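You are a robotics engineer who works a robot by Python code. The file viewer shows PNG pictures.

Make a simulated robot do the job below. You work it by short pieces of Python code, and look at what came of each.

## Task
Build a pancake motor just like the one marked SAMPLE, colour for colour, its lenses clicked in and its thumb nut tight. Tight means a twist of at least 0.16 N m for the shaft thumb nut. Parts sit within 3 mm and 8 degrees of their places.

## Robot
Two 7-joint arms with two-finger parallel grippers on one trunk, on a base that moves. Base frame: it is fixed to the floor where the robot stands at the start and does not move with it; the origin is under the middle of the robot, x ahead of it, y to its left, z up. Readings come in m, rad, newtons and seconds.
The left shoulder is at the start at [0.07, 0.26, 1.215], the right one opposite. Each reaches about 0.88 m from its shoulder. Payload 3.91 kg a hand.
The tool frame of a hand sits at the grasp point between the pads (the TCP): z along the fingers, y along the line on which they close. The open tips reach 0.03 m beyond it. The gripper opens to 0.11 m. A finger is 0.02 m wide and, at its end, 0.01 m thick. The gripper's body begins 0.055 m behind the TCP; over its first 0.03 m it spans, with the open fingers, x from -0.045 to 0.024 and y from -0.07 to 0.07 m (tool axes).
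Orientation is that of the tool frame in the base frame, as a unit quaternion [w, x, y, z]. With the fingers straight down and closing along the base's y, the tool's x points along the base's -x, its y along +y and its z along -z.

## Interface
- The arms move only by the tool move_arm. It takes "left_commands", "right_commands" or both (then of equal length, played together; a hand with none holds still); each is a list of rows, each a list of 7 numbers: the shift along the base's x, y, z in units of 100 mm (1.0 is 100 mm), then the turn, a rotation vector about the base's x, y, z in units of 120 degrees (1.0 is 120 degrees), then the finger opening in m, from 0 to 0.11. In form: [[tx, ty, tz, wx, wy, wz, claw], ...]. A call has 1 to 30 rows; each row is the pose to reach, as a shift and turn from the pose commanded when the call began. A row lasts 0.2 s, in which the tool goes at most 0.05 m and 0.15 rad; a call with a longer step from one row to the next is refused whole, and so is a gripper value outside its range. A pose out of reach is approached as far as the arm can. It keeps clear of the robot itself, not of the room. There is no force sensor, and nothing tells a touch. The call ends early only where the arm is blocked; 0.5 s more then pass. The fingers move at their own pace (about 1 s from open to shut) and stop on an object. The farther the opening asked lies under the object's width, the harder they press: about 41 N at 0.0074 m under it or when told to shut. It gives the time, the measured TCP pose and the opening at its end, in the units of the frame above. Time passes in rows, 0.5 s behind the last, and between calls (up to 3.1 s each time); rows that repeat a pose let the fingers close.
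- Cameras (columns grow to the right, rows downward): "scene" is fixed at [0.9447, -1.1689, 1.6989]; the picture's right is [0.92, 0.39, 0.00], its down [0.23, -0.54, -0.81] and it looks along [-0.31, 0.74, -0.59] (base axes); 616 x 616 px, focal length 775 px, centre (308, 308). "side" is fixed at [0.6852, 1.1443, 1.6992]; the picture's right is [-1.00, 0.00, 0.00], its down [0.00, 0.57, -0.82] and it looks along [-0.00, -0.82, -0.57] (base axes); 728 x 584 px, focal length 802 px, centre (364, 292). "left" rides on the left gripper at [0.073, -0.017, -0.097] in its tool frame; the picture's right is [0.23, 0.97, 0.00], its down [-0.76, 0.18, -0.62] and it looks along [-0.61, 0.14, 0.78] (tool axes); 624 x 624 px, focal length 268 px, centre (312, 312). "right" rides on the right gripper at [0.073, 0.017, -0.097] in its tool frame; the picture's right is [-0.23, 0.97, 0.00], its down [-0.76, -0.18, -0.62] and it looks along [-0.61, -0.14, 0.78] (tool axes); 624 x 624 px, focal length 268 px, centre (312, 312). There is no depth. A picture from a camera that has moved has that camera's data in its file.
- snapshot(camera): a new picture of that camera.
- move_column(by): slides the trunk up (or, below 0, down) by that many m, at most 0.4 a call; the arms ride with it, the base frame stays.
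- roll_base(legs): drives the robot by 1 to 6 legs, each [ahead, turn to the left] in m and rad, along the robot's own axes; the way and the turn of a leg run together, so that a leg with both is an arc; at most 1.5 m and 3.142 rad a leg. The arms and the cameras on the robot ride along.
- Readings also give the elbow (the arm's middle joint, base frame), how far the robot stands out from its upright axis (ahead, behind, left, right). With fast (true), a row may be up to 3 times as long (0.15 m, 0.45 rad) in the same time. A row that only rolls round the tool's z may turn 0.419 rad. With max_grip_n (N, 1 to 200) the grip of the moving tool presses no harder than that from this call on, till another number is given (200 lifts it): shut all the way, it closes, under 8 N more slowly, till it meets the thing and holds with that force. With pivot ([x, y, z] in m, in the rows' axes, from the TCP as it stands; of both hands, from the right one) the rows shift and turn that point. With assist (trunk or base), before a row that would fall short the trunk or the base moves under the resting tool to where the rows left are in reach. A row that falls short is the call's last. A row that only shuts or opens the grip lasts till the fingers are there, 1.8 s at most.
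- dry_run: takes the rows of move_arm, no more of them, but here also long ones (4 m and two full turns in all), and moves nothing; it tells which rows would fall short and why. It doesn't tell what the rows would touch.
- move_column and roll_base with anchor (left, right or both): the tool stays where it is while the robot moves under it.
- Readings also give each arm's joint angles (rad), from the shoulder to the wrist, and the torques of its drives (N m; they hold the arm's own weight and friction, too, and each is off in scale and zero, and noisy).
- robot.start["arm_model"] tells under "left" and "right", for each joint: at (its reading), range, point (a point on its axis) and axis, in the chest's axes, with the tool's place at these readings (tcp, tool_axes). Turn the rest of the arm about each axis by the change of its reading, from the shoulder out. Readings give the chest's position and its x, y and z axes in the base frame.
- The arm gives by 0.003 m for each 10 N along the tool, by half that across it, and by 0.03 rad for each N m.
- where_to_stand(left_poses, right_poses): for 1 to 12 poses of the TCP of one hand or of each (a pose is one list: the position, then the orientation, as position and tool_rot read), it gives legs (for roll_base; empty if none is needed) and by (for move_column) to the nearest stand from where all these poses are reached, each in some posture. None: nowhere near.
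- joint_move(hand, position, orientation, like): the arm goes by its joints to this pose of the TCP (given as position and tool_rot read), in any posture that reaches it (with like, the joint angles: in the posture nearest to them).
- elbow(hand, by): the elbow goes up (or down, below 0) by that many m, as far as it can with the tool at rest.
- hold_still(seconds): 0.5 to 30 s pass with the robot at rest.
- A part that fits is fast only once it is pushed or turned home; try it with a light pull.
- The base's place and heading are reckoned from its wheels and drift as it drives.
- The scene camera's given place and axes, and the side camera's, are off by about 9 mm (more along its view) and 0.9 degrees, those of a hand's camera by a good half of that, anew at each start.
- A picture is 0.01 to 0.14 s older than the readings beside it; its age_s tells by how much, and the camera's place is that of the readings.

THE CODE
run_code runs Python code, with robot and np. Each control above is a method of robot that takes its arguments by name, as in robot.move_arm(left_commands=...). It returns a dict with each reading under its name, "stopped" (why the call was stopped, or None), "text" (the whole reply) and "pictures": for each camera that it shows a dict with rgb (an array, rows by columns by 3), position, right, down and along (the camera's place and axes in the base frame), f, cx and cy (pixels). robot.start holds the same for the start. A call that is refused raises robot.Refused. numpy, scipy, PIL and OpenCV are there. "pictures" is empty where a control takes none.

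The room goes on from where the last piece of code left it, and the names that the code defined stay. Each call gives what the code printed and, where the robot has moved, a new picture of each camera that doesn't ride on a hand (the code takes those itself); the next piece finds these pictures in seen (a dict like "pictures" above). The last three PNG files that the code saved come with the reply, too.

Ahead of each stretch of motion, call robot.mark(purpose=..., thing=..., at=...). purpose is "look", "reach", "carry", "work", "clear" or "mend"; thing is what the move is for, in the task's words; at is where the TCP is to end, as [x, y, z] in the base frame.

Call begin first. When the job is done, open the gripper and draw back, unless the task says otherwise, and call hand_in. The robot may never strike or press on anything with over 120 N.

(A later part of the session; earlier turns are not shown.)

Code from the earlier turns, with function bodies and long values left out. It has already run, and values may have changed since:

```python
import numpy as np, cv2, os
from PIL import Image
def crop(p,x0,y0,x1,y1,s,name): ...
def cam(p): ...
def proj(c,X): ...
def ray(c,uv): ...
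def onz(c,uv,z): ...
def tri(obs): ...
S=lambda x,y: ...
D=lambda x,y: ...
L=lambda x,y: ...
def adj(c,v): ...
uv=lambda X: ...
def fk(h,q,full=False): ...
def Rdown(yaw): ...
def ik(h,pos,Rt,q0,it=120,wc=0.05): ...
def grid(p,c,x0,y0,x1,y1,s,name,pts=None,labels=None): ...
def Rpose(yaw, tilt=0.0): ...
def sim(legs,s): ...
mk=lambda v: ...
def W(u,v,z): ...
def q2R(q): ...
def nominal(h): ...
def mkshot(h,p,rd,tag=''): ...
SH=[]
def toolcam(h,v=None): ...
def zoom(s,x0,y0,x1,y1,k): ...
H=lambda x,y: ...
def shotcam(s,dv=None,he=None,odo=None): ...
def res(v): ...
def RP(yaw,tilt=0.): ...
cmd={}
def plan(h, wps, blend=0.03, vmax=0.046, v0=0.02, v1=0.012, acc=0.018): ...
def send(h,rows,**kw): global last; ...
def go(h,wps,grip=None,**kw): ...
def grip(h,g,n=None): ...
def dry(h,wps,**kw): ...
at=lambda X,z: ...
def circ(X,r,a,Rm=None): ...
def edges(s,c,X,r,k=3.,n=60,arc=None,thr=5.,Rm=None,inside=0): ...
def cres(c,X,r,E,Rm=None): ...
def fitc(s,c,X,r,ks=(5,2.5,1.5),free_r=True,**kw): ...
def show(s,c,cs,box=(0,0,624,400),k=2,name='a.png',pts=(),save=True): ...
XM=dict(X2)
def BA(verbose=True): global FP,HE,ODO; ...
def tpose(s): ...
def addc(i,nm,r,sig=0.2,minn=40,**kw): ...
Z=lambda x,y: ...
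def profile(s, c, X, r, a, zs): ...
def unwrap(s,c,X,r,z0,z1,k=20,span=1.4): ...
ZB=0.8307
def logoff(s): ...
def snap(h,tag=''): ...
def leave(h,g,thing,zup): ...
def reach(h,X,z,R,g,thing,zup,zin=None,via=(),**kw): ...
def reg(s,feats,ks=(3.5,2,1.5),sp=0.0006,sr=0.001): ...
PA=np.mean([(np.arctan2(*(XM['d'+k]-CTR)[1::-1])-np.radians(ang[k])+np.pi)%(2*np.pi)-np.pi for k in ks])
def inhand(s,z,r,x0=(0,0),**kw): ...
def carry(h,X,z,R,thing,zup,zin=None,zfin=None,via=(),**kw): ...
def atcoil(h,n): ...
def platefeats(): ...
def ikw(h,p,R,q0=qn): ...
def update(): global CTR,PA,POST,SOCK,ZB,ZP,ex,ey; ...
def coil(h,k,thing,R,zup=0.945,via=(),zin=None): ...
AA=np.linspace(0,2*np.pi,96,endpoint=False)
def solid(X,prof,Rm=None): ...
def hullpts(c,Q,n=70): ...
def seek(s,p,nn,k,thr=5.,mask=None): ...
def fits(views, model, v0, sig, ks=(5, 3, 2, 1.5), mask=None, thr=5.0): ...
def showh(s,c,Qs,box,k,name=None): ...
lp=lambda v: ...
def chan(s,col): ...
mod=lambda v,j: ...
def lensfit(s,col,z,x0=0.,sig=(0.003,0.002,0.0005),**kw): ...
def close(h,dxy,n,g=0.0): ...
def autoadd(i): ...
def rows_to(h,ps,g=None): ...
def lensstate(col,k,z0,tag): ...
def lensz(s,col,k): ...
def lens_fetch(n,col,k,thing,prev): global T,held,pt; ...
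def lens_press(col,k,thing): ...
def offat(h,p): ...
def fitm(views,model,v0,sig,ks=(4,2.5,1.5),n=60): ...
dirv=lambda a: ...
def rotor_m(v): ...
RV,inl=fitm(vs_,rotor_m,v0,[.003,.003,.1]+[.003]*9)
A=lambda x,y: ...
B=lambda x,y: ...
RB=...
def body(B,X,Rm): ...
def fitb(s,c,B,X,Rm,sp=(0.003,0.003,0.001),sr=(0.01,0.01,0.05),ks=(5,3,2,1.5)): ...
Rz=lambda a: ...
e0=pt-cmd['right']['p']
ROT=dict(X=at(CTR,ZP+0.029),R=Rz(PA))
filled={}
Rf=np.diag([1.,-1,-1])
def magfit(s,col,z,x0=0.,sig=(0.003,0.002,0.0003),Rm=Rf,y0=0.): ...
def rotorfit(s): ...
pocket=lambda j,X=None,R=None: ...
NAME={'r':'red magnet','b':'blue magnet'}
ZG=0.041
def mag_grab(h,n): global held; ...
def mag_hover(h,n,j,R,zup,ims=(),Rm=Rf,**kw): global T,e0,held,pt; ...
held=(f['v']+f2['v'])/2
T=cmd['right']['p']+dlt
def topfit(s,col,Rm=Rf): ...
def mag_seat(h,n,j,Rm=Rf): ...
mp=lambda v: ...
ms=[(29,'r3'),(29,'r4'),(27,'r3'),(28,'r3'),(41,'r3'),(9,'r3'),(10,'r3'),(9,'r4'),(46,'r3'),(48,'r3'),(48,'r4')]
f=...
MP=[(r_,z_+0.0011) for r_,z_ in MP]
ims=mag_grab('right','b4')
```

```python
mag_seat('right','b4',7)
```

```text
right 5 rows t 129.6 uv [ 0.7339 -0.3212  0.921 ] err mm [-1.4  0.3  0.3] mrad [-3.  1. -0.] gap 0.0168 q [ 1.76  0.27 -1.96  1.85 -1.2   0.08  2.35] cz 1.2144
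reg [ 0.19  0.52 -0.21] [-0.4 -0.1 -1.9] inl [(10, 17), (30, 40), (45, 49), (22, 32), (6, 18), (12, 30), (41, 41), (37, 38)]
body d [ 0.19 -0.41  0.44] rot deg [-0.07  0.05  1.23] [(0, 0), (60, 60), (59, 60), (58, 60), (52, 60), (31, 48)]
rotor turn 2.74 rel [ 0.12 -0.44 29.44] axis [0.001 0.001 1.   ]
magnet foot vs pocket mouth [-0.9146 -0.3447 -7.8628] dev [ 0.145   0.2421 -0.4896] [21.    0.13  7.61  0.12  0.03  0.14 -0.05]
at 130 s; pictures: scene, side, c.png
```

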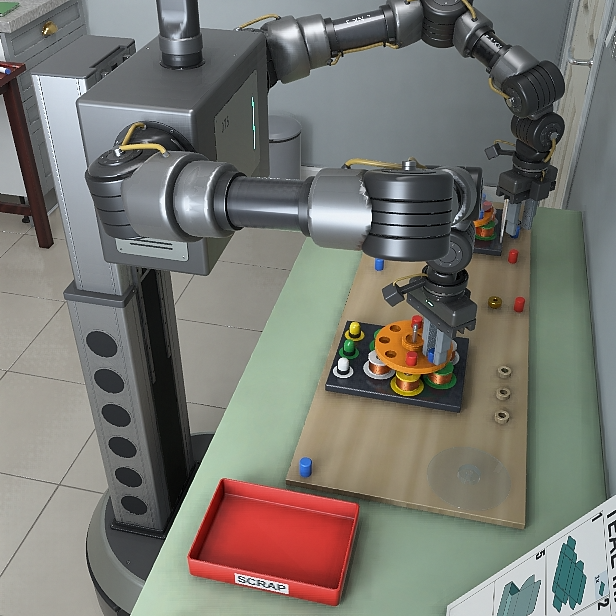

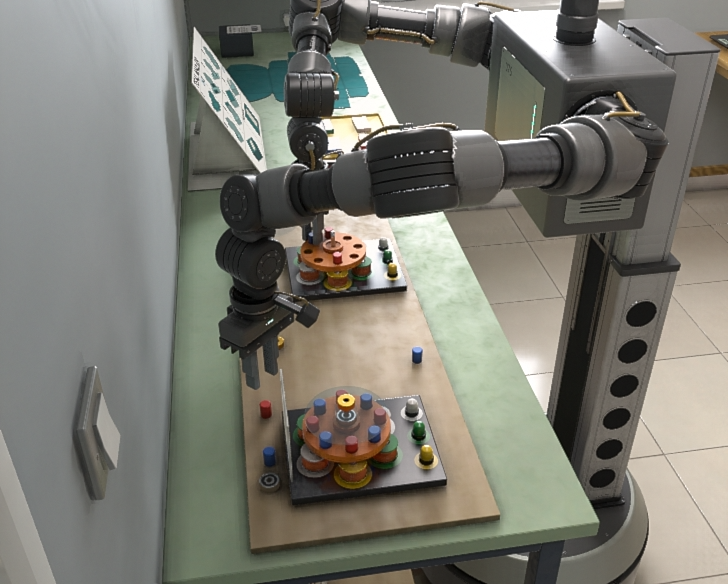

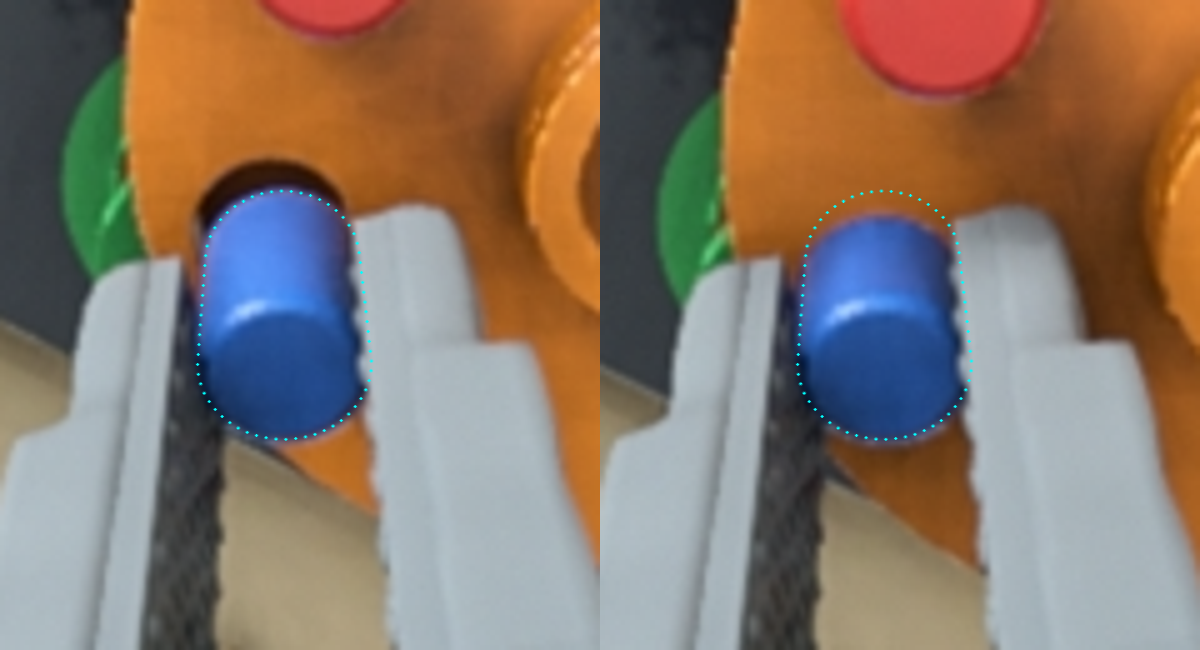

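```python
def mag_seat(h,n,j,Rm=Rf,back=True):
    z0=cmd[h]['p'][2]-T[2]; s0=SH[-1]
    bk=(pocket(j,R=Rz(PA))-pocket(j))*(1 if back else 0); bk=bk*min(1,0.003/max(np.linalg.norm(bk),1e-9))
    send(h,rows_to(h,[T+[0,0,z]+bk*k for z,k in((min(0.003,z0*0.6),0),(0.0005,0),(-0.002,0),(-0.0048,0),(-0.0065,.5),(-0.0076,1))]))
    s=snap(h,'seat '+n); filled[j]=n; reg(s,platefeats()); X,Rr,m=rotorfit(s); pt,Rt=tpose(s)
    rel=pt+Rt@held-pocket(j,X,Rr); print('magnet foot vs pocket mouth',uv(rel)*1e3,'dev',uv(pt-cmd[h]['p']-e0)*1e3,s['tq'])
    tc=toolcam(h); Image.fromarray(np.hstack([showh(x,tc,[solid(held,MP,Rm)],(260,210,380,340),5) for x in(s0,s)])).save('c.png')
    if rel[2]>-0.006 or np.linalg.norm(rel[:2])>0.002: raise RuntimeError('not seated?')
leave('right',0.026,'blue magnet',0.96)
reach('right',XM['b3'],ZB+ZG,RP(55),0.03,'blue magnet',0.965,0.925,blend=[0.025,0.035])
ims=mag_grab('right','b3')
mag_hover('right','b3',5,RP(55),0.93,ims,zin=0.965,blend=[0.04,0.025])
```

```text
right 1 rows t 130.1 uv [ 0.7339 -0.3212  0.921 ] err mm [-1.2  0.3 -0. ] mrad [-3.  1. -0.] gap 0.0257 q [ 1.75  0.27 -1.96  1.85 -1.2   0.08  2.35] cz 1.2144
right 10 rows t 132.7 uv [ 0.5781 -0.5531  0.8726] err mm [-1.3 -0.4 -1.1] mrad [ 1.  3. -3.] gap 0.0298 q [ 1.68  1.   -2.12  2.42 -1.21 -0.3   1.96] cz 1.2143
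magnet in hand [ 1.74 -0.02 39.51] 61 66 0.21
right 1 rows t 134.2 uv [ 0.5781 -0.5531  0.8726] err mm [-0.2 -0.1 -1.7] mrad [1. 3. 0.] gap 0.0169 q [ 1.68  1.   -2.12  2.42 -1.21 -0.29  1.96] cz 1.2143
magnet in hand [ 2.02 -0.02 39.57] 53 57 0.27
right 9 rows t 136.5 uv [ 0.6645 -0.3223  0.9338] err mm [-0.6 -0.6  0.4] mrad [ 0.  4. -3.] gap 0.0169 q [ 1.78  0.28 -1.94  2.13 -1.2   0.02  2.44] cz 1.216
reg [-0.3   0.82  0.04] [-0.5 -0.2 -1.5] inl [(32, 35), (49, 55), (42, 57), (24, 42), (18, 48), (9, 26), (68, 70), (66, 72), (80, 80)]
magnet in hand [ 2.38  0.03 39.55] 36 55 0.26
body d [ 0.08 -0.22  0.58] rot deg [-0.06 -0.36  0.01] [(12, 39), (25, 36), (60, 60), (50, 51), (34, 56), (26, 45)]
rotor turn 2.75 rel [ 0.05 -0.23 29.58] axis [-0.006   0.0021  1.    ]
delta [ 1.0778 -0.3426 -5.2306] [20.56  0.4   6.2   0.81 -0.01  0.06 -0.02]
at 136 s; pictures: scene, side, b.png, a.png
```

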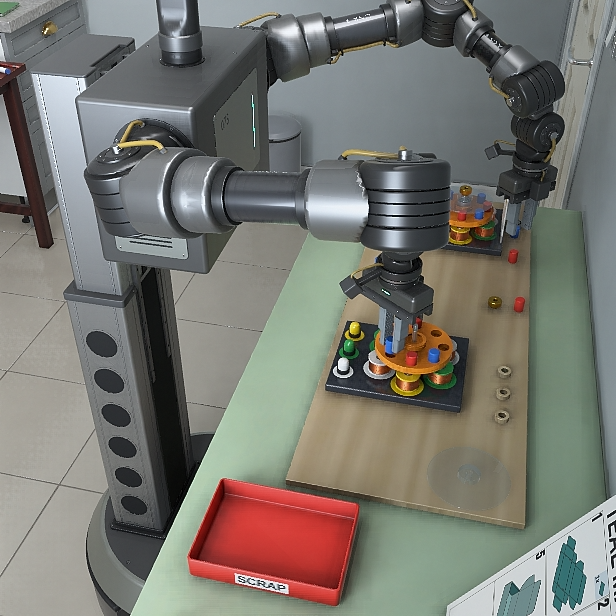

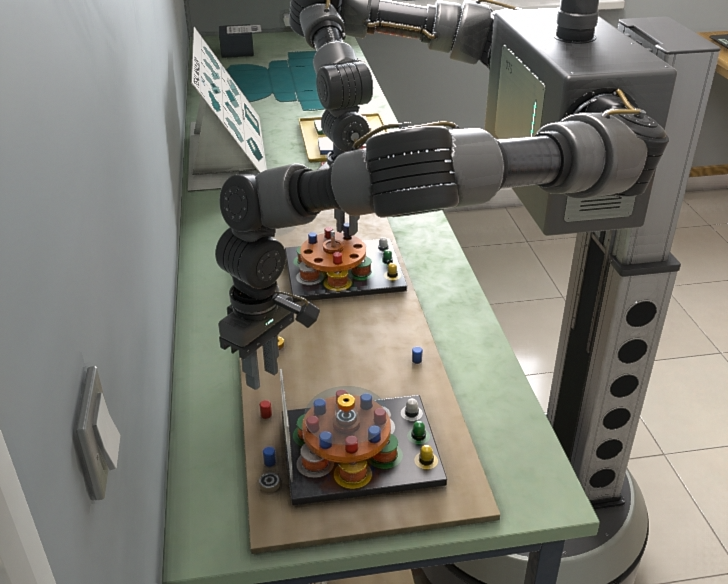

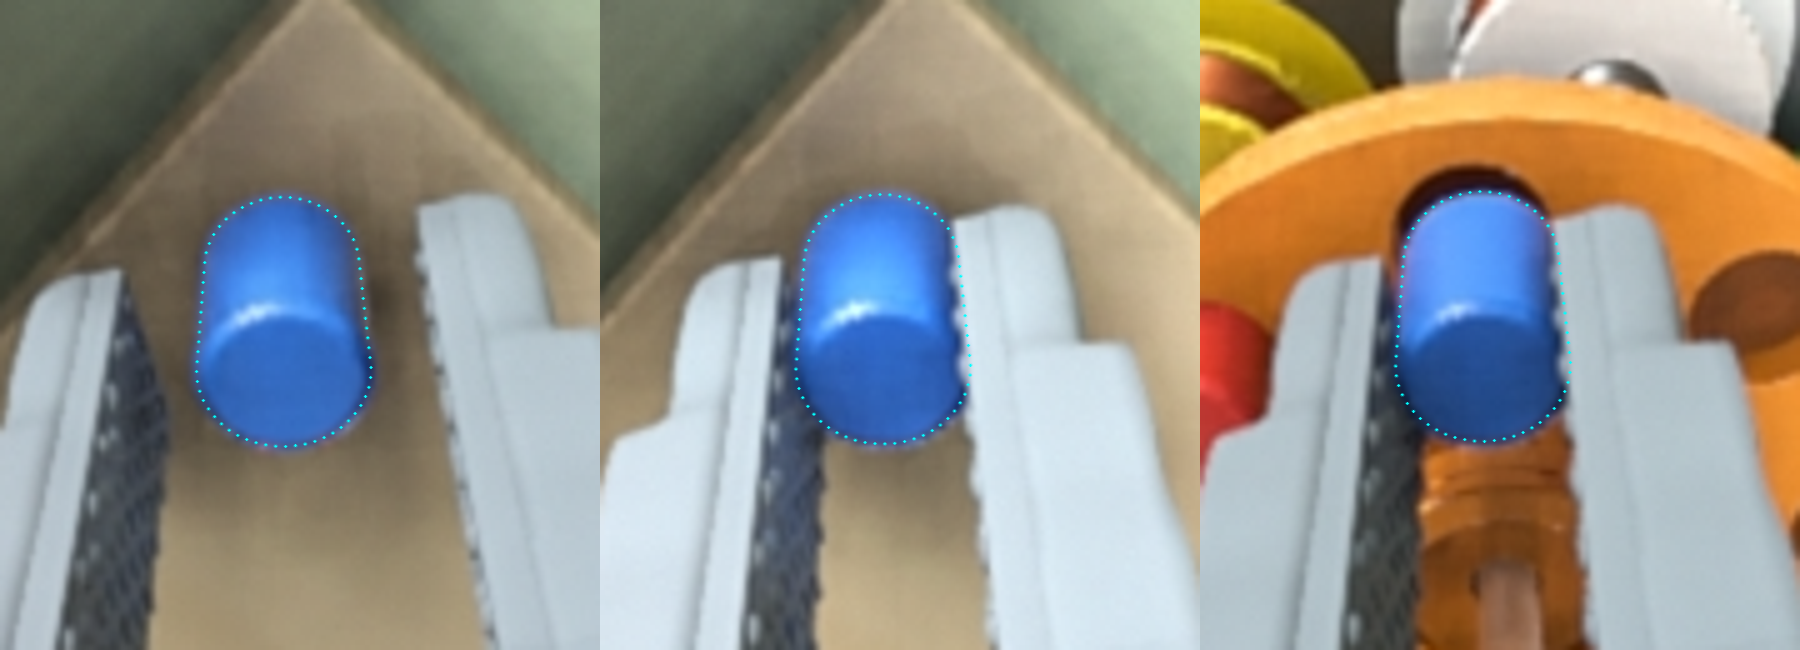

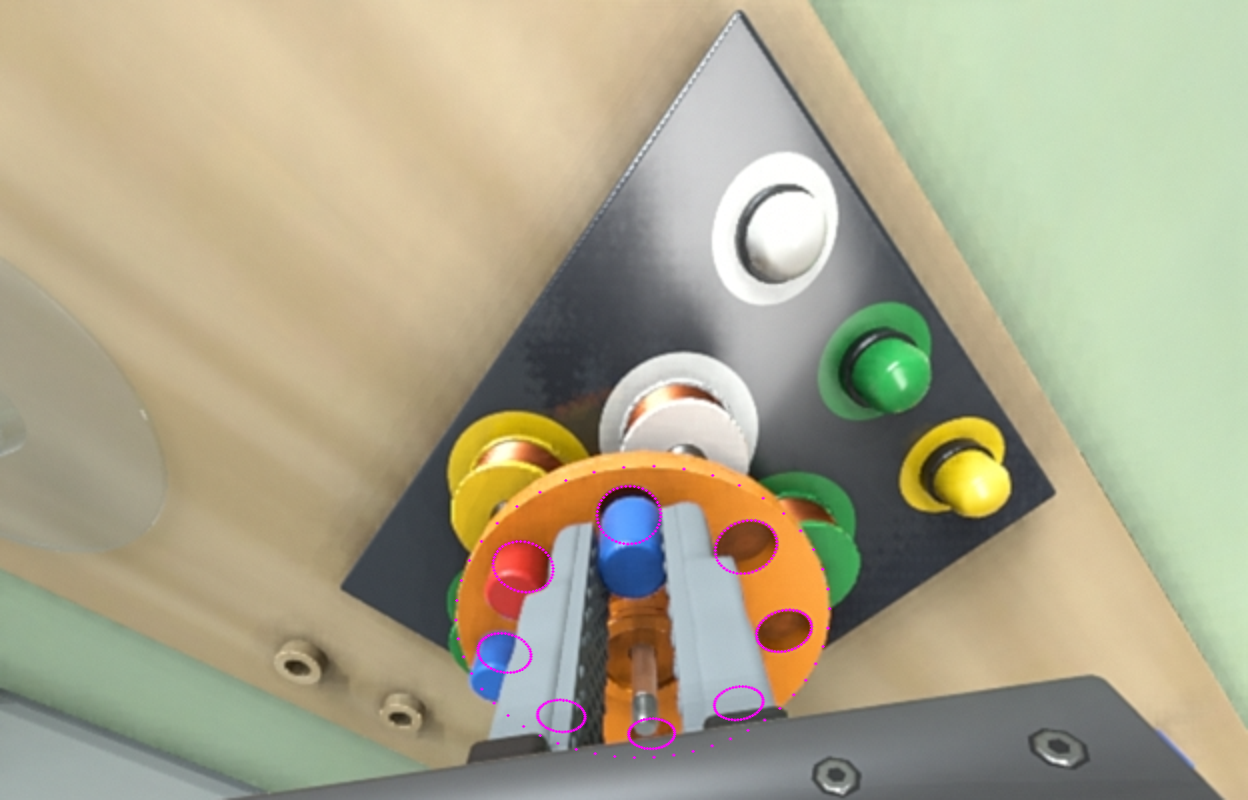

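```python
print([(s['i'],s['tag']) for s in SH[-8:]]); keepR=ROT['R'].copy(); keepf=dict(filled)
ims=[]
for s,j,hd in [(SH[-5],7,np.array([0.00205,0.0001,0.0403])),(SH[-4],7,np.array([0.00205,0.0001,0.0403])),(SH[-1],5,held)]:
    c=shotcam(s); X,Rr,m=rotorfit(s); pt,Rt=tpose(s); ft=pt+Rt@hd; pk=pocket(j,X,Rr)
    ims.append(show(s,c,[(pk,RV[5])],(285,235,345,310),10,save=False,pts=list(proj(c,circ(at(ft,max(ft[2]+0.0019,pk[2])),0.0088,AA[::2])))+list(proj(c,circ(at(ft,ft[2]+0.0237),0.0087,AA[::2])))))
Image.fromarray(np.hstack(ims)).save('a.png'); ROT['R']=keepR
for s in (SH[-7],SH[-6],SH[-3],SH[-2]):
    print(s['tag'],s['p1'][2]-ZB,s['p2'][2]-ZB); magfit(s,'b',0.04,sig=(0.003,0.002,0.003))
```

```text
[(57, 'seat r4'), (58, 'down b4'), (59, 'hold b4'), (60, 'hover b4'), (61, 'seat b4'), (62, 'down b3'), (63, 'hold b3'), (64, 'hover b3')]
body d [-0.05 -0.25  0.69] rot deg [-0.04 -0.07 -1.23] [(2, 7), (60, 60), (60, 60), (60, 60), (57, 60), (33, 50)]
rotor turn 1.51 rel [-0.09 -0.24 29.69] axis [-0.001   0.0009  1.    ]
body d [ 0.19 -0.41  0.44] rot deg [-0.07  0.05  1.23] [(0, 0), (60, 60), (59, 60), (58, 60), (52, 60), (31, 48)]
rotor turn 2.74 rel [ 0.12 -0.44 29.44] axis [0.001 0.001 1.   ]
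body d [ 0.08 -0.22  0.58] rot deg [-0.06 -0.36  0.01] [(12, 39), (25, 36), (60, 60), (50, 51), (34, 56), (26, 45)]
rotor turn 2.75 rel [ 0.05 -0.23 29.58] axis [-0.006   0.0021  1.    ]
down b4 0.040298318451069126 0.040173396874570444
magnet in hand [ 1.36 -1.35 39.7 ] 55 61 0.18
hold b4 0.04019831845106914 0.04063646664920928
magnet in hand [ 1.92  0.08 40.28] 48 54 0.19
down b3 0.03999831845106916 0.039810488635457
magnet in hand [ 2.11  0.08 38.85] 61 65 0.17
hold b3 0.039398318451069114 0.039663499207046815
magnet in hand [ 2.52  0.13 38.64] 49 55 0.15
at 136 s; pictures: a.png
```

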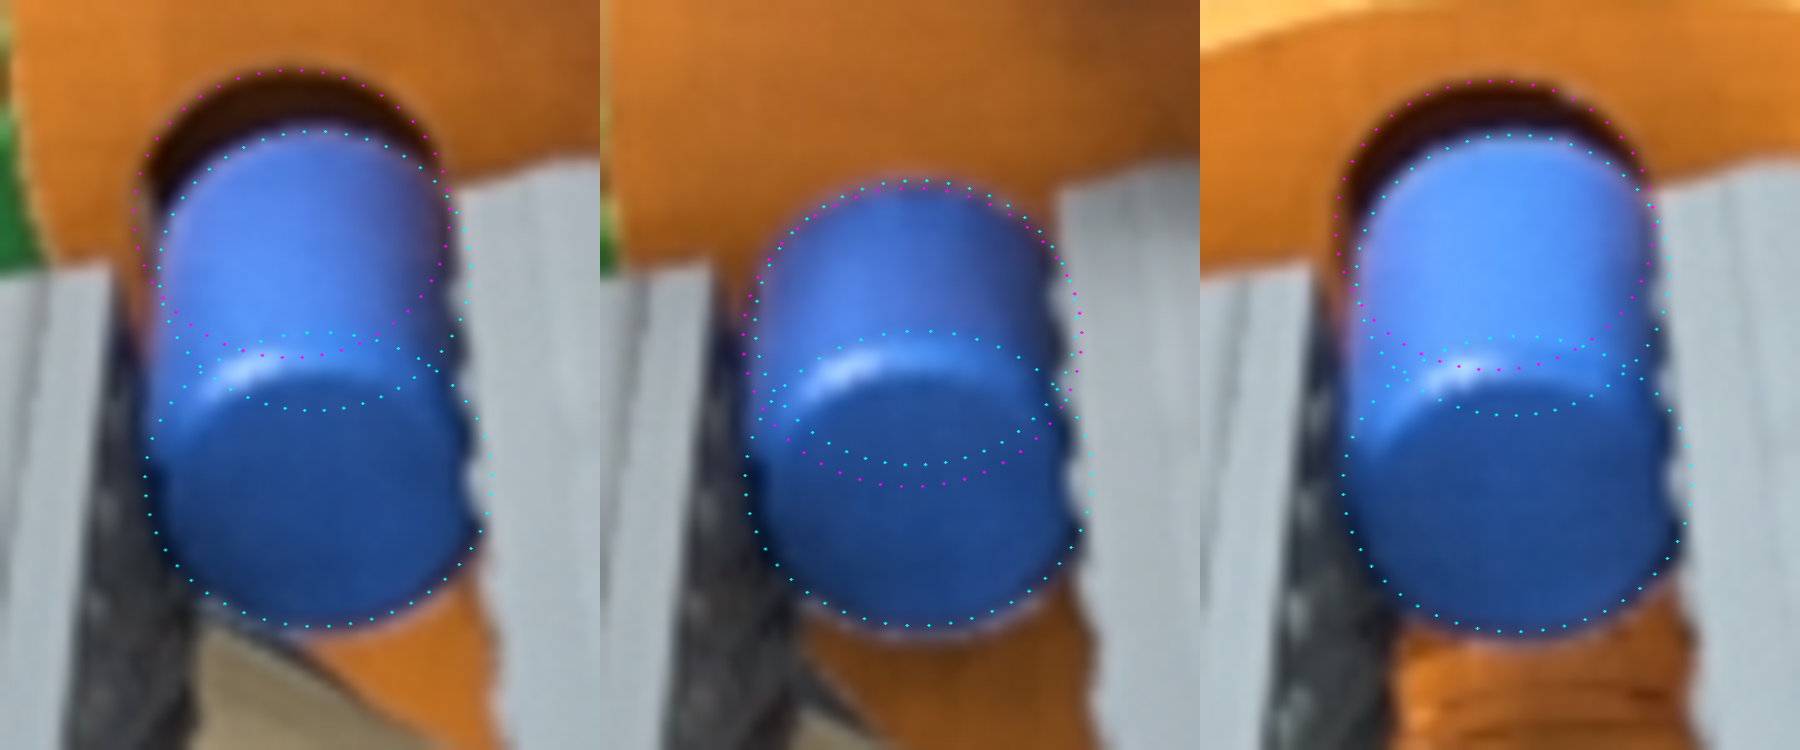

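```python
s=SH[-1]; X,Rr,m=rotorfit(s); pt,Rt=tpose(s); held=np.array([0.002,0.0,0.0396]); T=cmd['right']['p']+pocket(5,X,Rr)-(pt+Rt@held)
mag_seat('right','b3',5)
```

```text
body d [ 0.08 -0.19  0.56] rot deg [-0.05 -0.36  0.01] [(10, 38), (24, 35), (60, 60), (50, 51), (33, 56), (27, 44)]
rotor turn 2.76 rel [ 0.05 -0.2  29.56] axis [-0.0061  0.0018  1.    ]
right 6 rows t 137.9 uv [ 0.6637 -0.3212  0.921 ] err mm [-0.5 -0.1 -0.7] mrad [-1.  2. -3.] gap 0.0169 q [ 1.75  0.27 -1.95  2.12 -1.2  -0.01  2.42] cz 1.216
reg [0.54 0.04 0.54] [-0.9  0.  -1.2] inl [(29, 37), (51, 58), (45, 57), (20, 43), (12, 38), (11, 31), (65, 72), (67, 75), (80, 80)]
body d [-0.35  0.03  0.04] rot deg [-0.15  0.41 -0.67] [(20, 43), (11, 28), (60, 60), (43, 47), (18, 46)]
rotor turn 2.09 rel [-0.34  0.09 29.04] axis [0.0074 0.0015 1.    ]
magnet foot vs pocket mouth [-0.1906  0.3355 -7.9717] dev [ 0.8048 -0.5913 -0.4637] [19.8  -0.31  6.28  0.77  0.1  -0.02 -0.02]
at 138 s; pictures: scene, side, c.png
```

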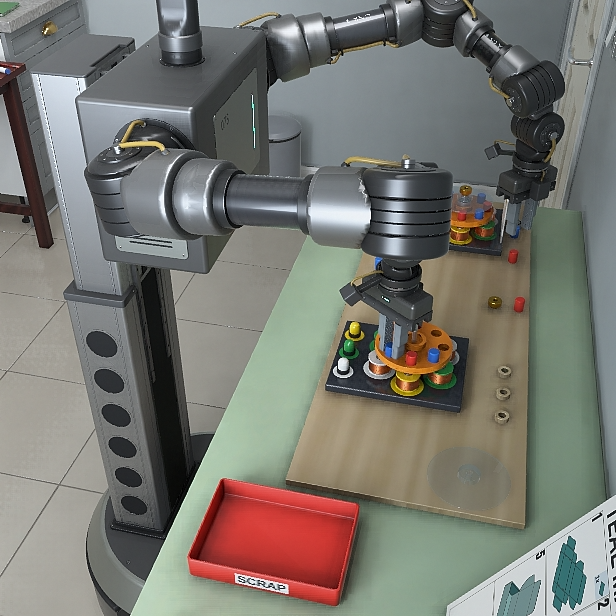

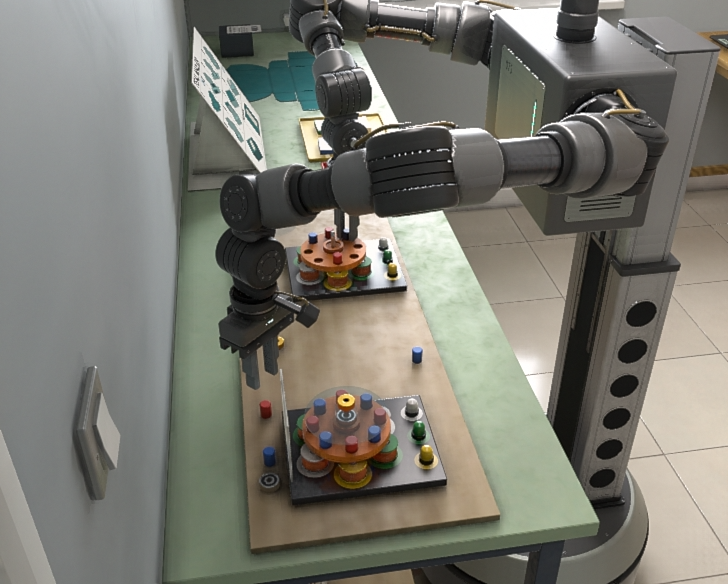

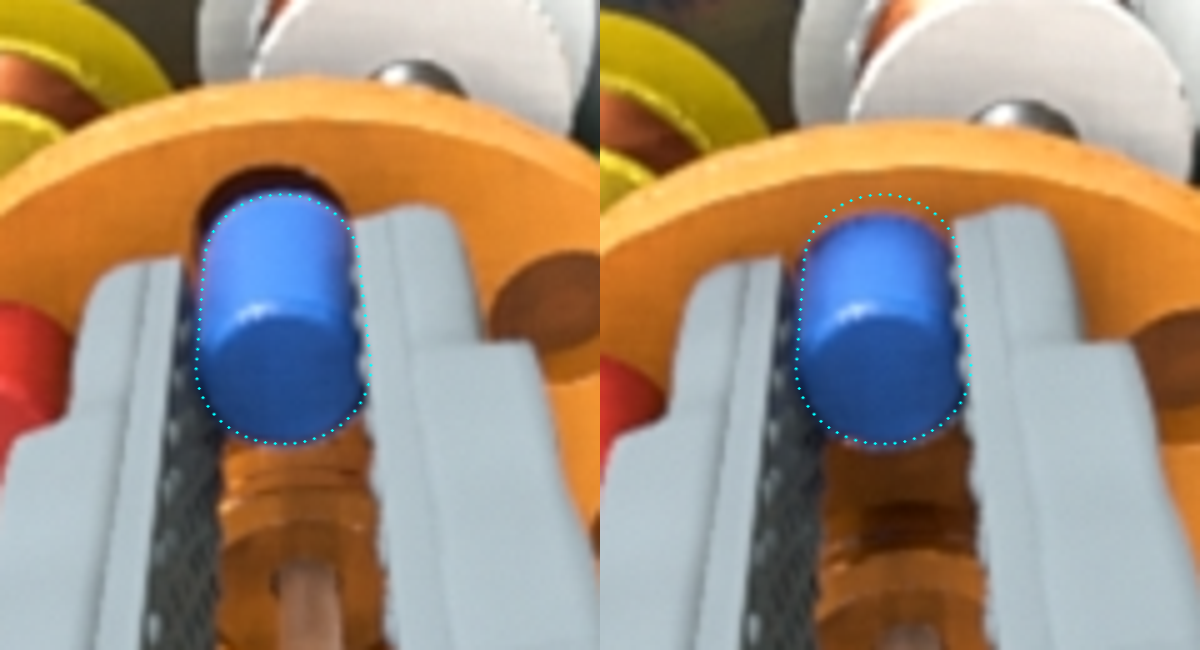

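```python
leave('right',0.026,'blue magnet',0.96)
Tc=at(XM['cover'],0.90)
robot.mark(purpose='reach',thing='clear cover',at=at(XM['cover'],0.867).tolist())
go('right',[(at(cmd['right']['p'],0.965),None,None),(at(Tc,0.955),RP(45),0.046),(Tc,None,None)],blend=[0.025,0.04])
sC=snap('right','pre cover'); crop(sC,0,0,624,400,2,'c.png')
s=snap('left','pre r2 b'); f=fits([(chan(s,'r'),shotcam(s))],lambda v,j:solid(np.r_[v,ZB],MP),XM['r2'][:2],0.003); print(f,uv(np.r_[f['v'],0]))
T=cmd['left']['p']+np.r_[f['v'],ZB+ZG]-tpose(s)[0]
f=fits([(chan(SH[i],'r'),shotcam(SH[i])) for i in(2,23,s['i'])],lambda v,j:solid(np.r_[v,ZB],MP),XM['r1'][:2],0.003); print(f,uv(np.r_[f['v'],0])); XM['r1'][:2]=f['v']
robot.mark(purpose='reach',thing='red magnet',at=at(XM['r2'],ZB+ZG).tolist())
go('left',[(T,None,None)])
ims=mag_grab('left','r2')
mag_hover('left','r2',0,RP(-45),0.94,ims,zin=0.97,blend=[0.035,0.025])
```

```text
right 1 rows t 138.5 uv [ 0.6637 -0.3212  0.921 ] err mm [-0.2  0.2 -0.9] mrad [0. 4. 0.] gap 0.026 q [ 1.75  0.27 -1.95  2.12 -1.2  -0.01  2.42] cz 1.216
right 9 rows t 140.9 uv [ 0.8089 -0.5079  0.9   ] err mm [ 2.2 -1.  -0.4] mrad [ 4.  1. -5.] gap 0.0459 q [ 1.76  0.59 -2.11  1.58 -1.13  0.16  1.78] cz 1.2133
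{'v': array([0.8295, 0.2269]), 'n': 67, 'N': 70, 'rms': 0.21804158340058813} [0.8543 0.0981 0.    ]
{'v': array([0.871 , 0.0626]), 'n': 158, 'N': 206, 'rms': 0.2666060501851108} [ 0.8704 -0.0706  0.    ]
left 4 rows t 142.0 uv [0.8545 0.0992 0.8716] err mm [-1.6 -0.8  2.2] mrad [-1. -2.  2.] gap 0.0303 q [ 1.7   0.48 -2.16  1.32 -1.07  0.23  1.66] cz 1.2123
magnet in hand [-1.6   0.12 41.95] 43 66 0.26
left 1 rows t 143.5 uv [0.8545 0.0992 0.8716] err mm [-1.4 -1.3  1.9] mrad [-1. -2.  2.] gap 0.0169 q [ 1.7   0.47 -2.16  1.32 -1.07  0.24  1.66] cz 1.2123
magnet in hand [-1.28  0.17 42.11] 31 48 0.25
left 13 rows t 146.6 uv [ 0.7451 -0.2849  0.9357] err mm [-2.8 -3.   0.2] mrad [-1. -2.  2.] gap 0.0169 q [ 1.75 -0.26 -1.94  1.31 -1.22  0.27  2.37] cz 1.216
reg [-0.81  0.26  0.29] [ 0.1 -0.1  0.1] inl [(14, 29), (19, 36), (11, 33), (15, 32), (21, 39), (39, 40)]
magnet in hand [-0.75  0.17 42.1 ] 28 45 0.27
body d [-0.21  0.56  0.21] rot deg [ 0.15  0.13 -0.1 ] [(35, 51), (58, 60), (49, 60), (51, 60), (23, 43)]
rotor turn 2.0 rel [-0.12  0.58 29.21] axis [ 0.0018 -0.0029  1.    ]
delta [ 1.6956  2.5903 -5.2052] [17.94  0.9   6.31 -5.94  0.01  0.01 -0.17]
Traceback (most recent call last):
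  File "code66", line 13, in <module>
    mag_hover('left','r2',0,RP(-45),0.94,ims,zin=0.97,blend=[0.035,0.025])
    ~~~~~~~~~^^^^^^^^^^^^^^^^^^^^^^^^^^^^^^^^^^^^^^^^^^^^^^^^^^^^^^^^^^^^^
  File "code53", line 29, in mag_hover
    if m<80 or f['n']<30 or np.linalg.norm(dlt[:2])>0.005: raise RuntimeError('check')
                                                           ^^^^^^^^^^^^^^^^^^^^^^^^^^^
RuntimeError: check
at 147 s; pictures: scene, side, c.png, b.png, a.png
```

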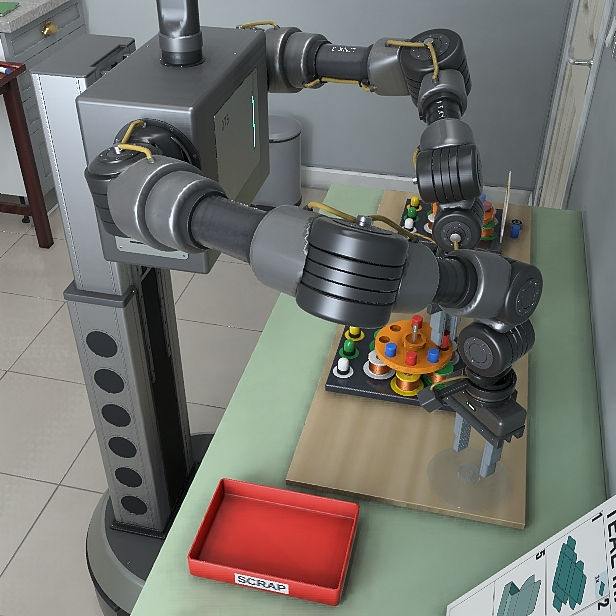

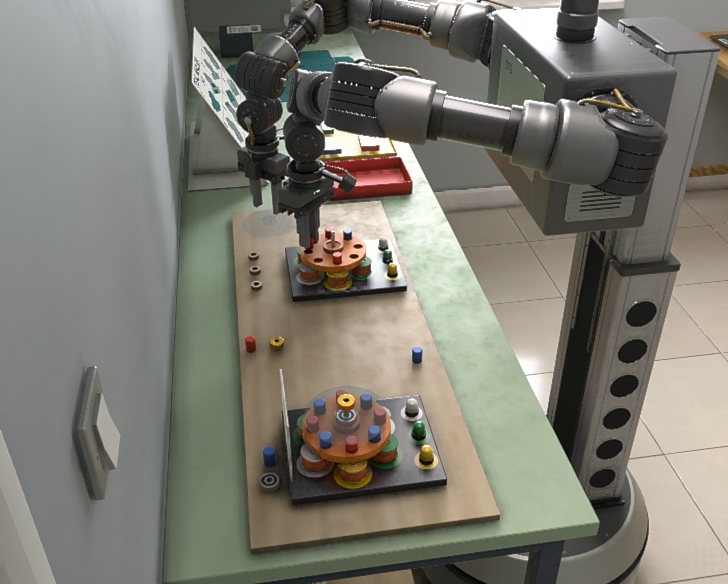

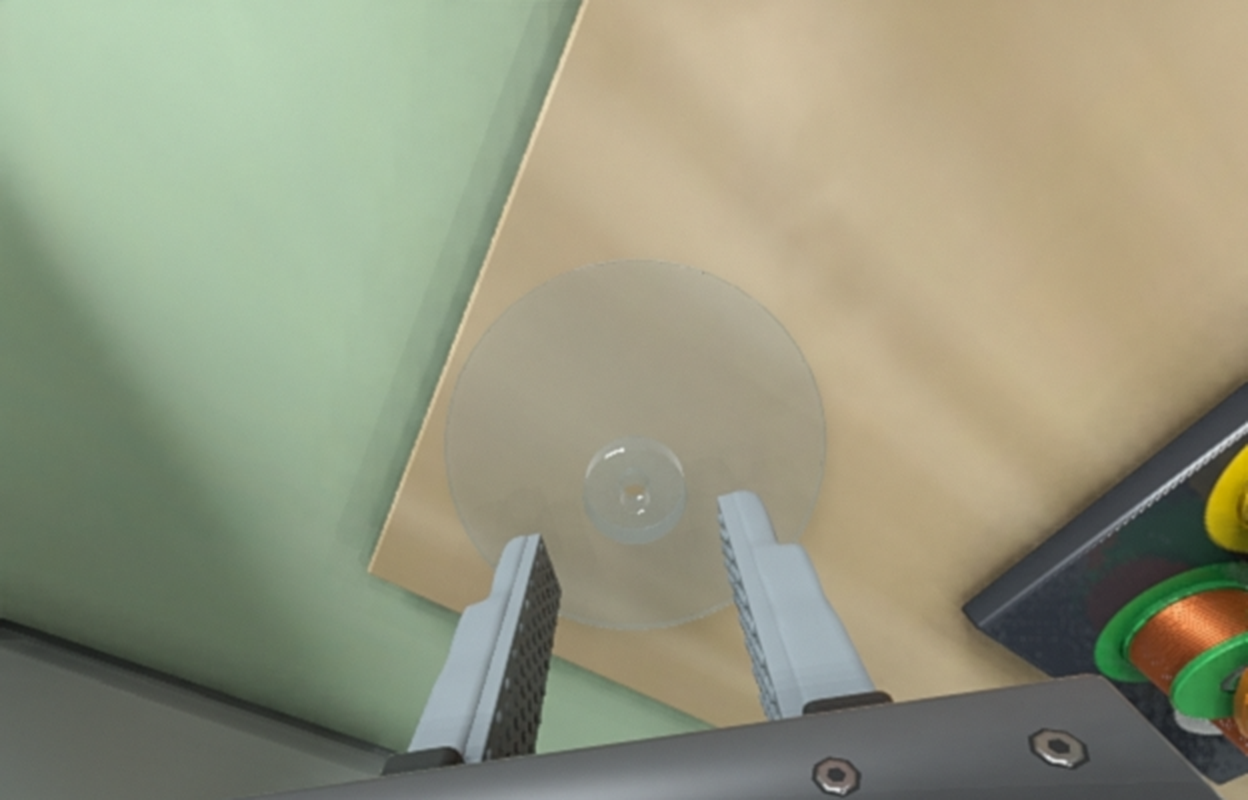

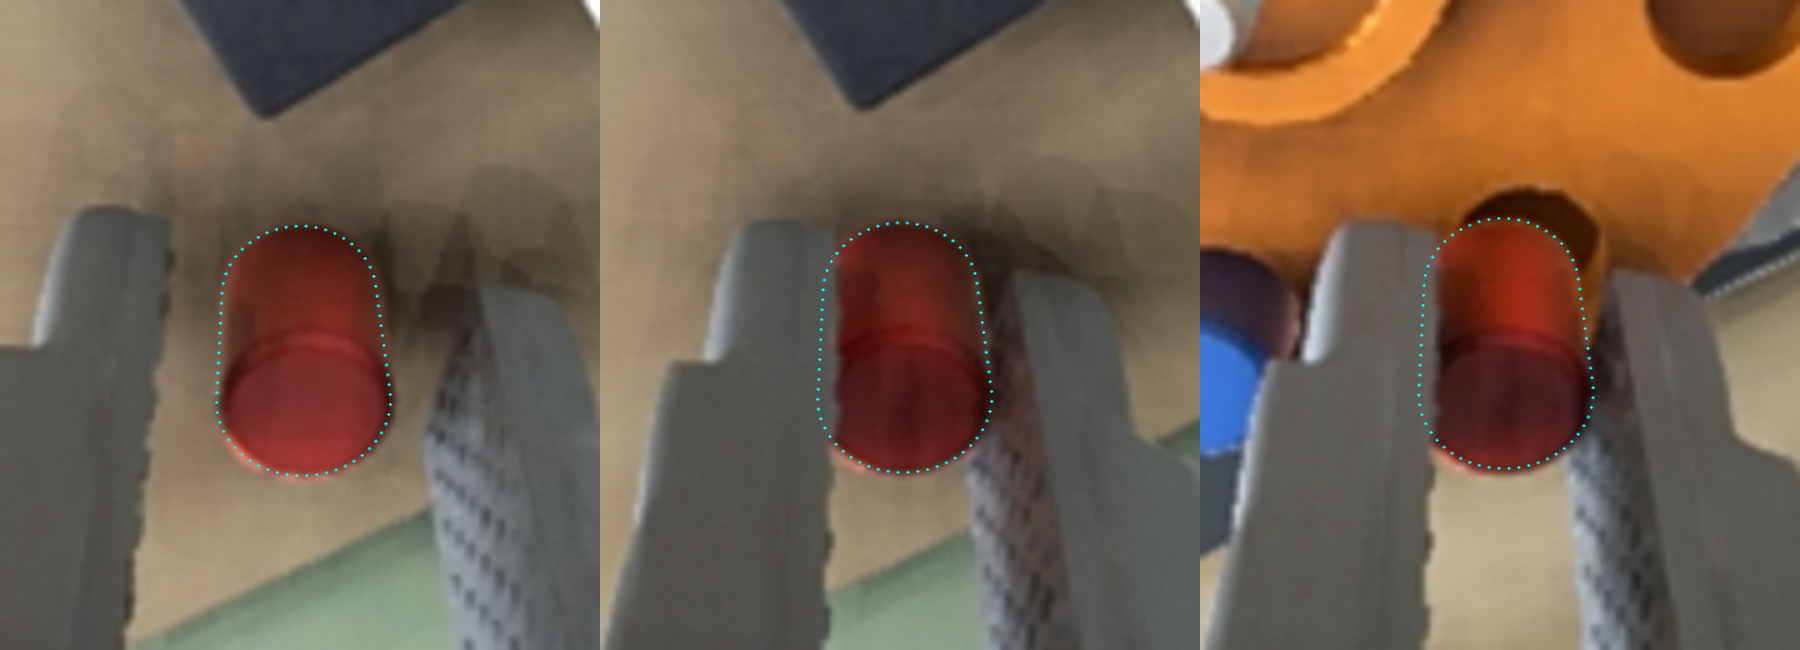

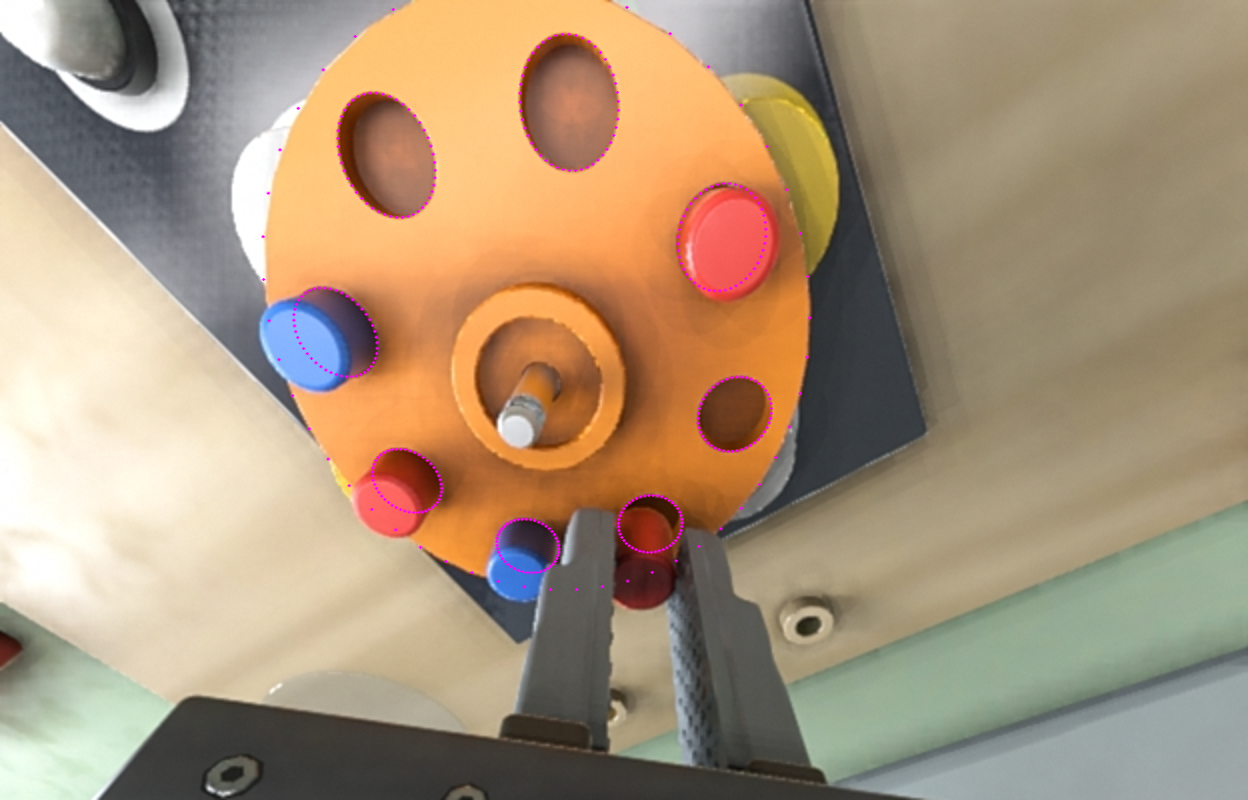

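```python
def mag_hover(h,n,j,R,zup,ims=(),Rm=Rf,**kw):
    global held,T,pt,e0
    col=n[0]; pk=pocket(j); o=-R@held
    carry(h,pk+o,pk[2]+0.0055+o[2],R,NAME[col],zup,zfin=pk[2]-0.008+o[2],**kw)
    s=snap(h,'hover '+n); reg(s,platefeats()); logoff(s); f=magfit(s,col,held[2],x0=held[0],sig=(0.003,0.001,0.0001),Rm=Rm); moved=np.linalg.norm(held-f['v'])
    X,Rr,m=rotorfit(s); pt,Rt=tpose(s); dlt=pocket(j,X,Rr)-(pt+Rt@held); T=cmd[h]['p']+dlt; e0=pt-cmd[h]['p']; print('delta',uv(dlt)*1e3,s['tq'])
    Image.fromarray(np.hstack(list(ims)+[showh(s,toolcam(h),[solid(held,MP,Rm)],(260,210,380,340),5)])).save('b.png'); show(s,shotcam(s),[(a,b,Rr) for a,b,_ in body(RB[:9],X,Rr)])
def mag_seat(h,n,j,Rm=Rf,back=True):
    z0=cmd[h]['p'][2]-T[2]; s0=SH[-1]; lat=np.linalg.norm((cmd[h]['p']-T)[:2])
    bk=(pocket(j,R=Rz(PA))-pocket(j))*(1 if back else 0); bk=bk*min(1,0.003/max(np.linalg.norm(bk),1e-9))
    pre=[(z0*0.75,0),(z0*0.45,0)] if lat>0.0015 else [(min(0.003,z0*0.6),0)]
    send(h,rows_to(h,[T+[0,0,z]+bk*k for z,k in pre+[(0.0005,0),(-0.002,0),(-0.0048,0),(-0.0065,.5),(-0.0076,1)]]))
    s=snap(h,'seat '+n); filled[j]=n; reg(s,platefeats()); X,Rr,m=rotorfit(s); pt,Rt=tpose(s)
    rel=pt+Rt@held-pocket(j,X,Rr); print('magnet foot vs pocket mouth',uv(rel)*1e3,'dev',uv(pt-cmd[h]['p']-e0)*1e3,s['tq'])
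    tc=toolcam(h); Image.fromarray(np.hstack([showh(x,tc,[solid(held,MP,Rm)],(260,210,380,340),5) for x in(s0,s)])).save('c.png')
    if rel[2]>-0.006 or np.linalg.norm(rel[:2])>0.002: raise RuntimeError('not seated?')
s=SH[-1]; X,Rr,m=rotorfit(s); pt,Rt=tpose(s); held=np.array([-0.00125,0.0,0.0421]); T=cmd['left']['p']+pocket(0,X,Rr)-(pt+Rt@held)
mag_seat('left','r2',0)
```

```text
body d [-0.21  0.56  0.21] rot deg [ 0.15  0.13 -0.  ] [(35, 51), (58, 60), (49, 60), (51, 60), (23, 43)]
rotor turn 2.0 rel [-0.12  0.58 29.21] axis [ 0.0018 -0.0029  1.    ]
left 7 rows t 148.1 uv [ 0.7468 -0.2837  0.9229] err mm [-2.5 -1.1  3.5] mrad [ 1. -3.  2.] gap 0.017 q [ 1.74 -0.26 -1.95  1.29 -1.21  0.26  2.35] cz 1.2169
reg [ 0.09  0.52 -0.38] [-0.  0. -0.] inl [(9, 21), (9, 33), (19, 37), (17, 30), (25, 39), (34, 34)]
body d [-0.84 -0.09  0.94] rot deg [-0.26  1.31  0.45] [(58, 60), (24, 58), (19, 60), (18, 39)]
rotor turn 2.45 rel [-0.84  0.04 29.94] axis [0.0233 0.0011 0.9997]
magnet foot vs pocket mouth [ 1.9113  0.8639 -3.4826] dev [1.3183 2.3705 3.7886] [16.   -1.1   4.68 -5.07  0.57 -0.04 -0.14]
Traceback (most recent call last):
  File "code67", line 19, in <module>
    mag_seat('left','r2',0)
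    ~~~~~~~~^^^^^^^^^^^^^^^
  File "code67", line 17, in mag_seat
    if rel[2]>-0.006 or np.linalg.norm(rel[:2])>0.002: raise RuntimeError('not seated?')
                                                       ^^^^^^^^^^^^^^^^^^^^^^^^^^^^^^^^^
RuntimeError: not seated?
at 148 s; pictures: scene, side, c.png
```

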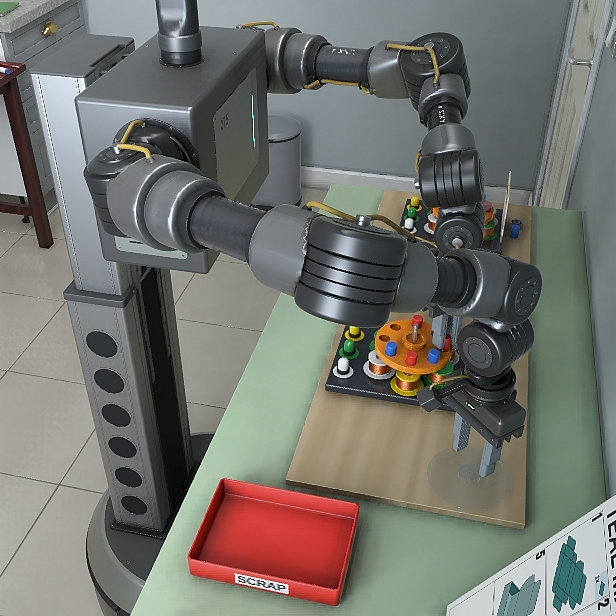

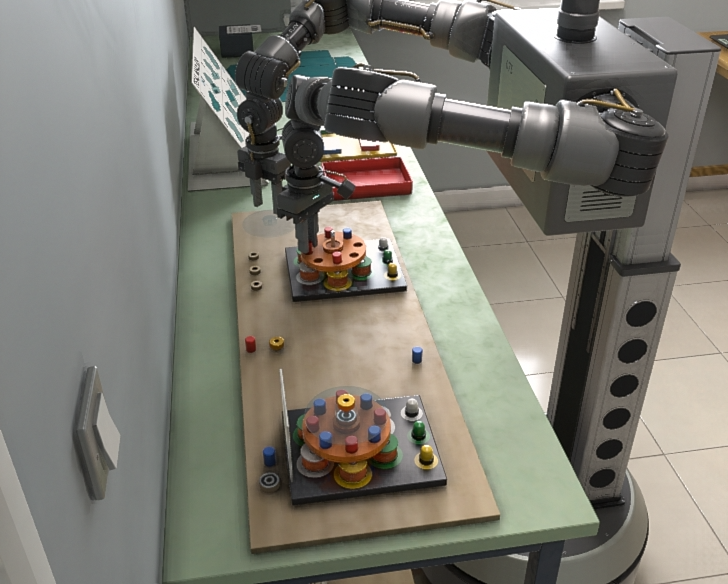

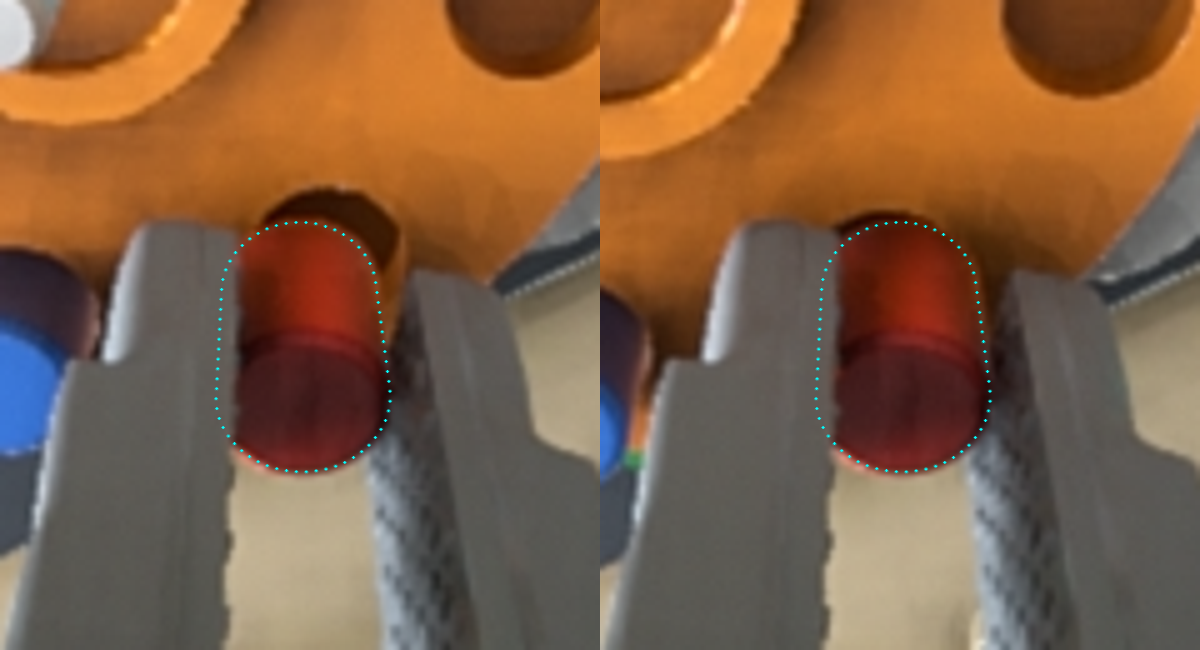

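```python
del filled[0]
s=SH[-1]; pt,Rt=tpose(s); ft=pt+Rt@held; d_=pocket(0)-ft; print(uv(d_)*1e3)
robot.mark(purpose='mend',thing='red magnet',at=(pt+d_+[0,0,-0.008]).tolist())
p0=cmd['left']['p']; send('left',rows_to('left',[p0+[0,0,0.006],p0+[d_[0],d_[1],0.0100]]))
def mag_look(h,n,j,Rm=Rf):
    global T,e0
    s=snap(h,'look '+n); reg(s,platefeats()); X,Rr,m=rotorfit(s); pt,Rt=tpose(s); dlt=pocket(j,X,Rr)-(pt+Rt@held); T=cmd[h]['p']+dlt; e0=pt-cmd[h]['p']; print('delta',uv(dlt)*1e3,'off',uv(e0)*1e3,s['tq'])
    c=shotcam(s); show(s,c,[(pocket(j,X,Rr),RV[5])],(270,220,370,330),7,'b.png',pts=hullpts(toolcam(h),solid(held,MP,Rm))[0]); return dlt
mag_look('left','r2',0)
```

```text
[-1.3336 -0.9189  3.6803]
left 2 rows t 148.9 uv [ 0.7454 -0.2846  0.9329] err mm [-1.1 -2.1 -0.2] mrad [ 1. -3.  1.] gap 0.0169 q [ 1.76 -0.26 -1.96  1.32 -1.19  0.28  2.38] cz 1.2152
reg [-0.46  0.25 -0.1 ] [-0.1  0.3  0.9] inl [(12, 19), (16, 37), (11, 41), (16, 29), (26, 35), (39, 40)]
body d [-0.79  0.03 -0.09] rot deg [ 0.3   0.21 -0.37] [(27, 44), (60, 60), (47, 60), (51, 60), (23, 39)]
rotor turn 2.08 rel [-0.78  0.15 28.91] axis [ 0.0027 -0.0058  1.    ]
delta [-0.2791  0.1217 -2.7142] off [-1.9499 -0.8963  0.2454] [18.53  1.14  6.49 -5.61 -0.18  0.   -0.12]
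at 149 s; pictures: scene, side, b.png
```

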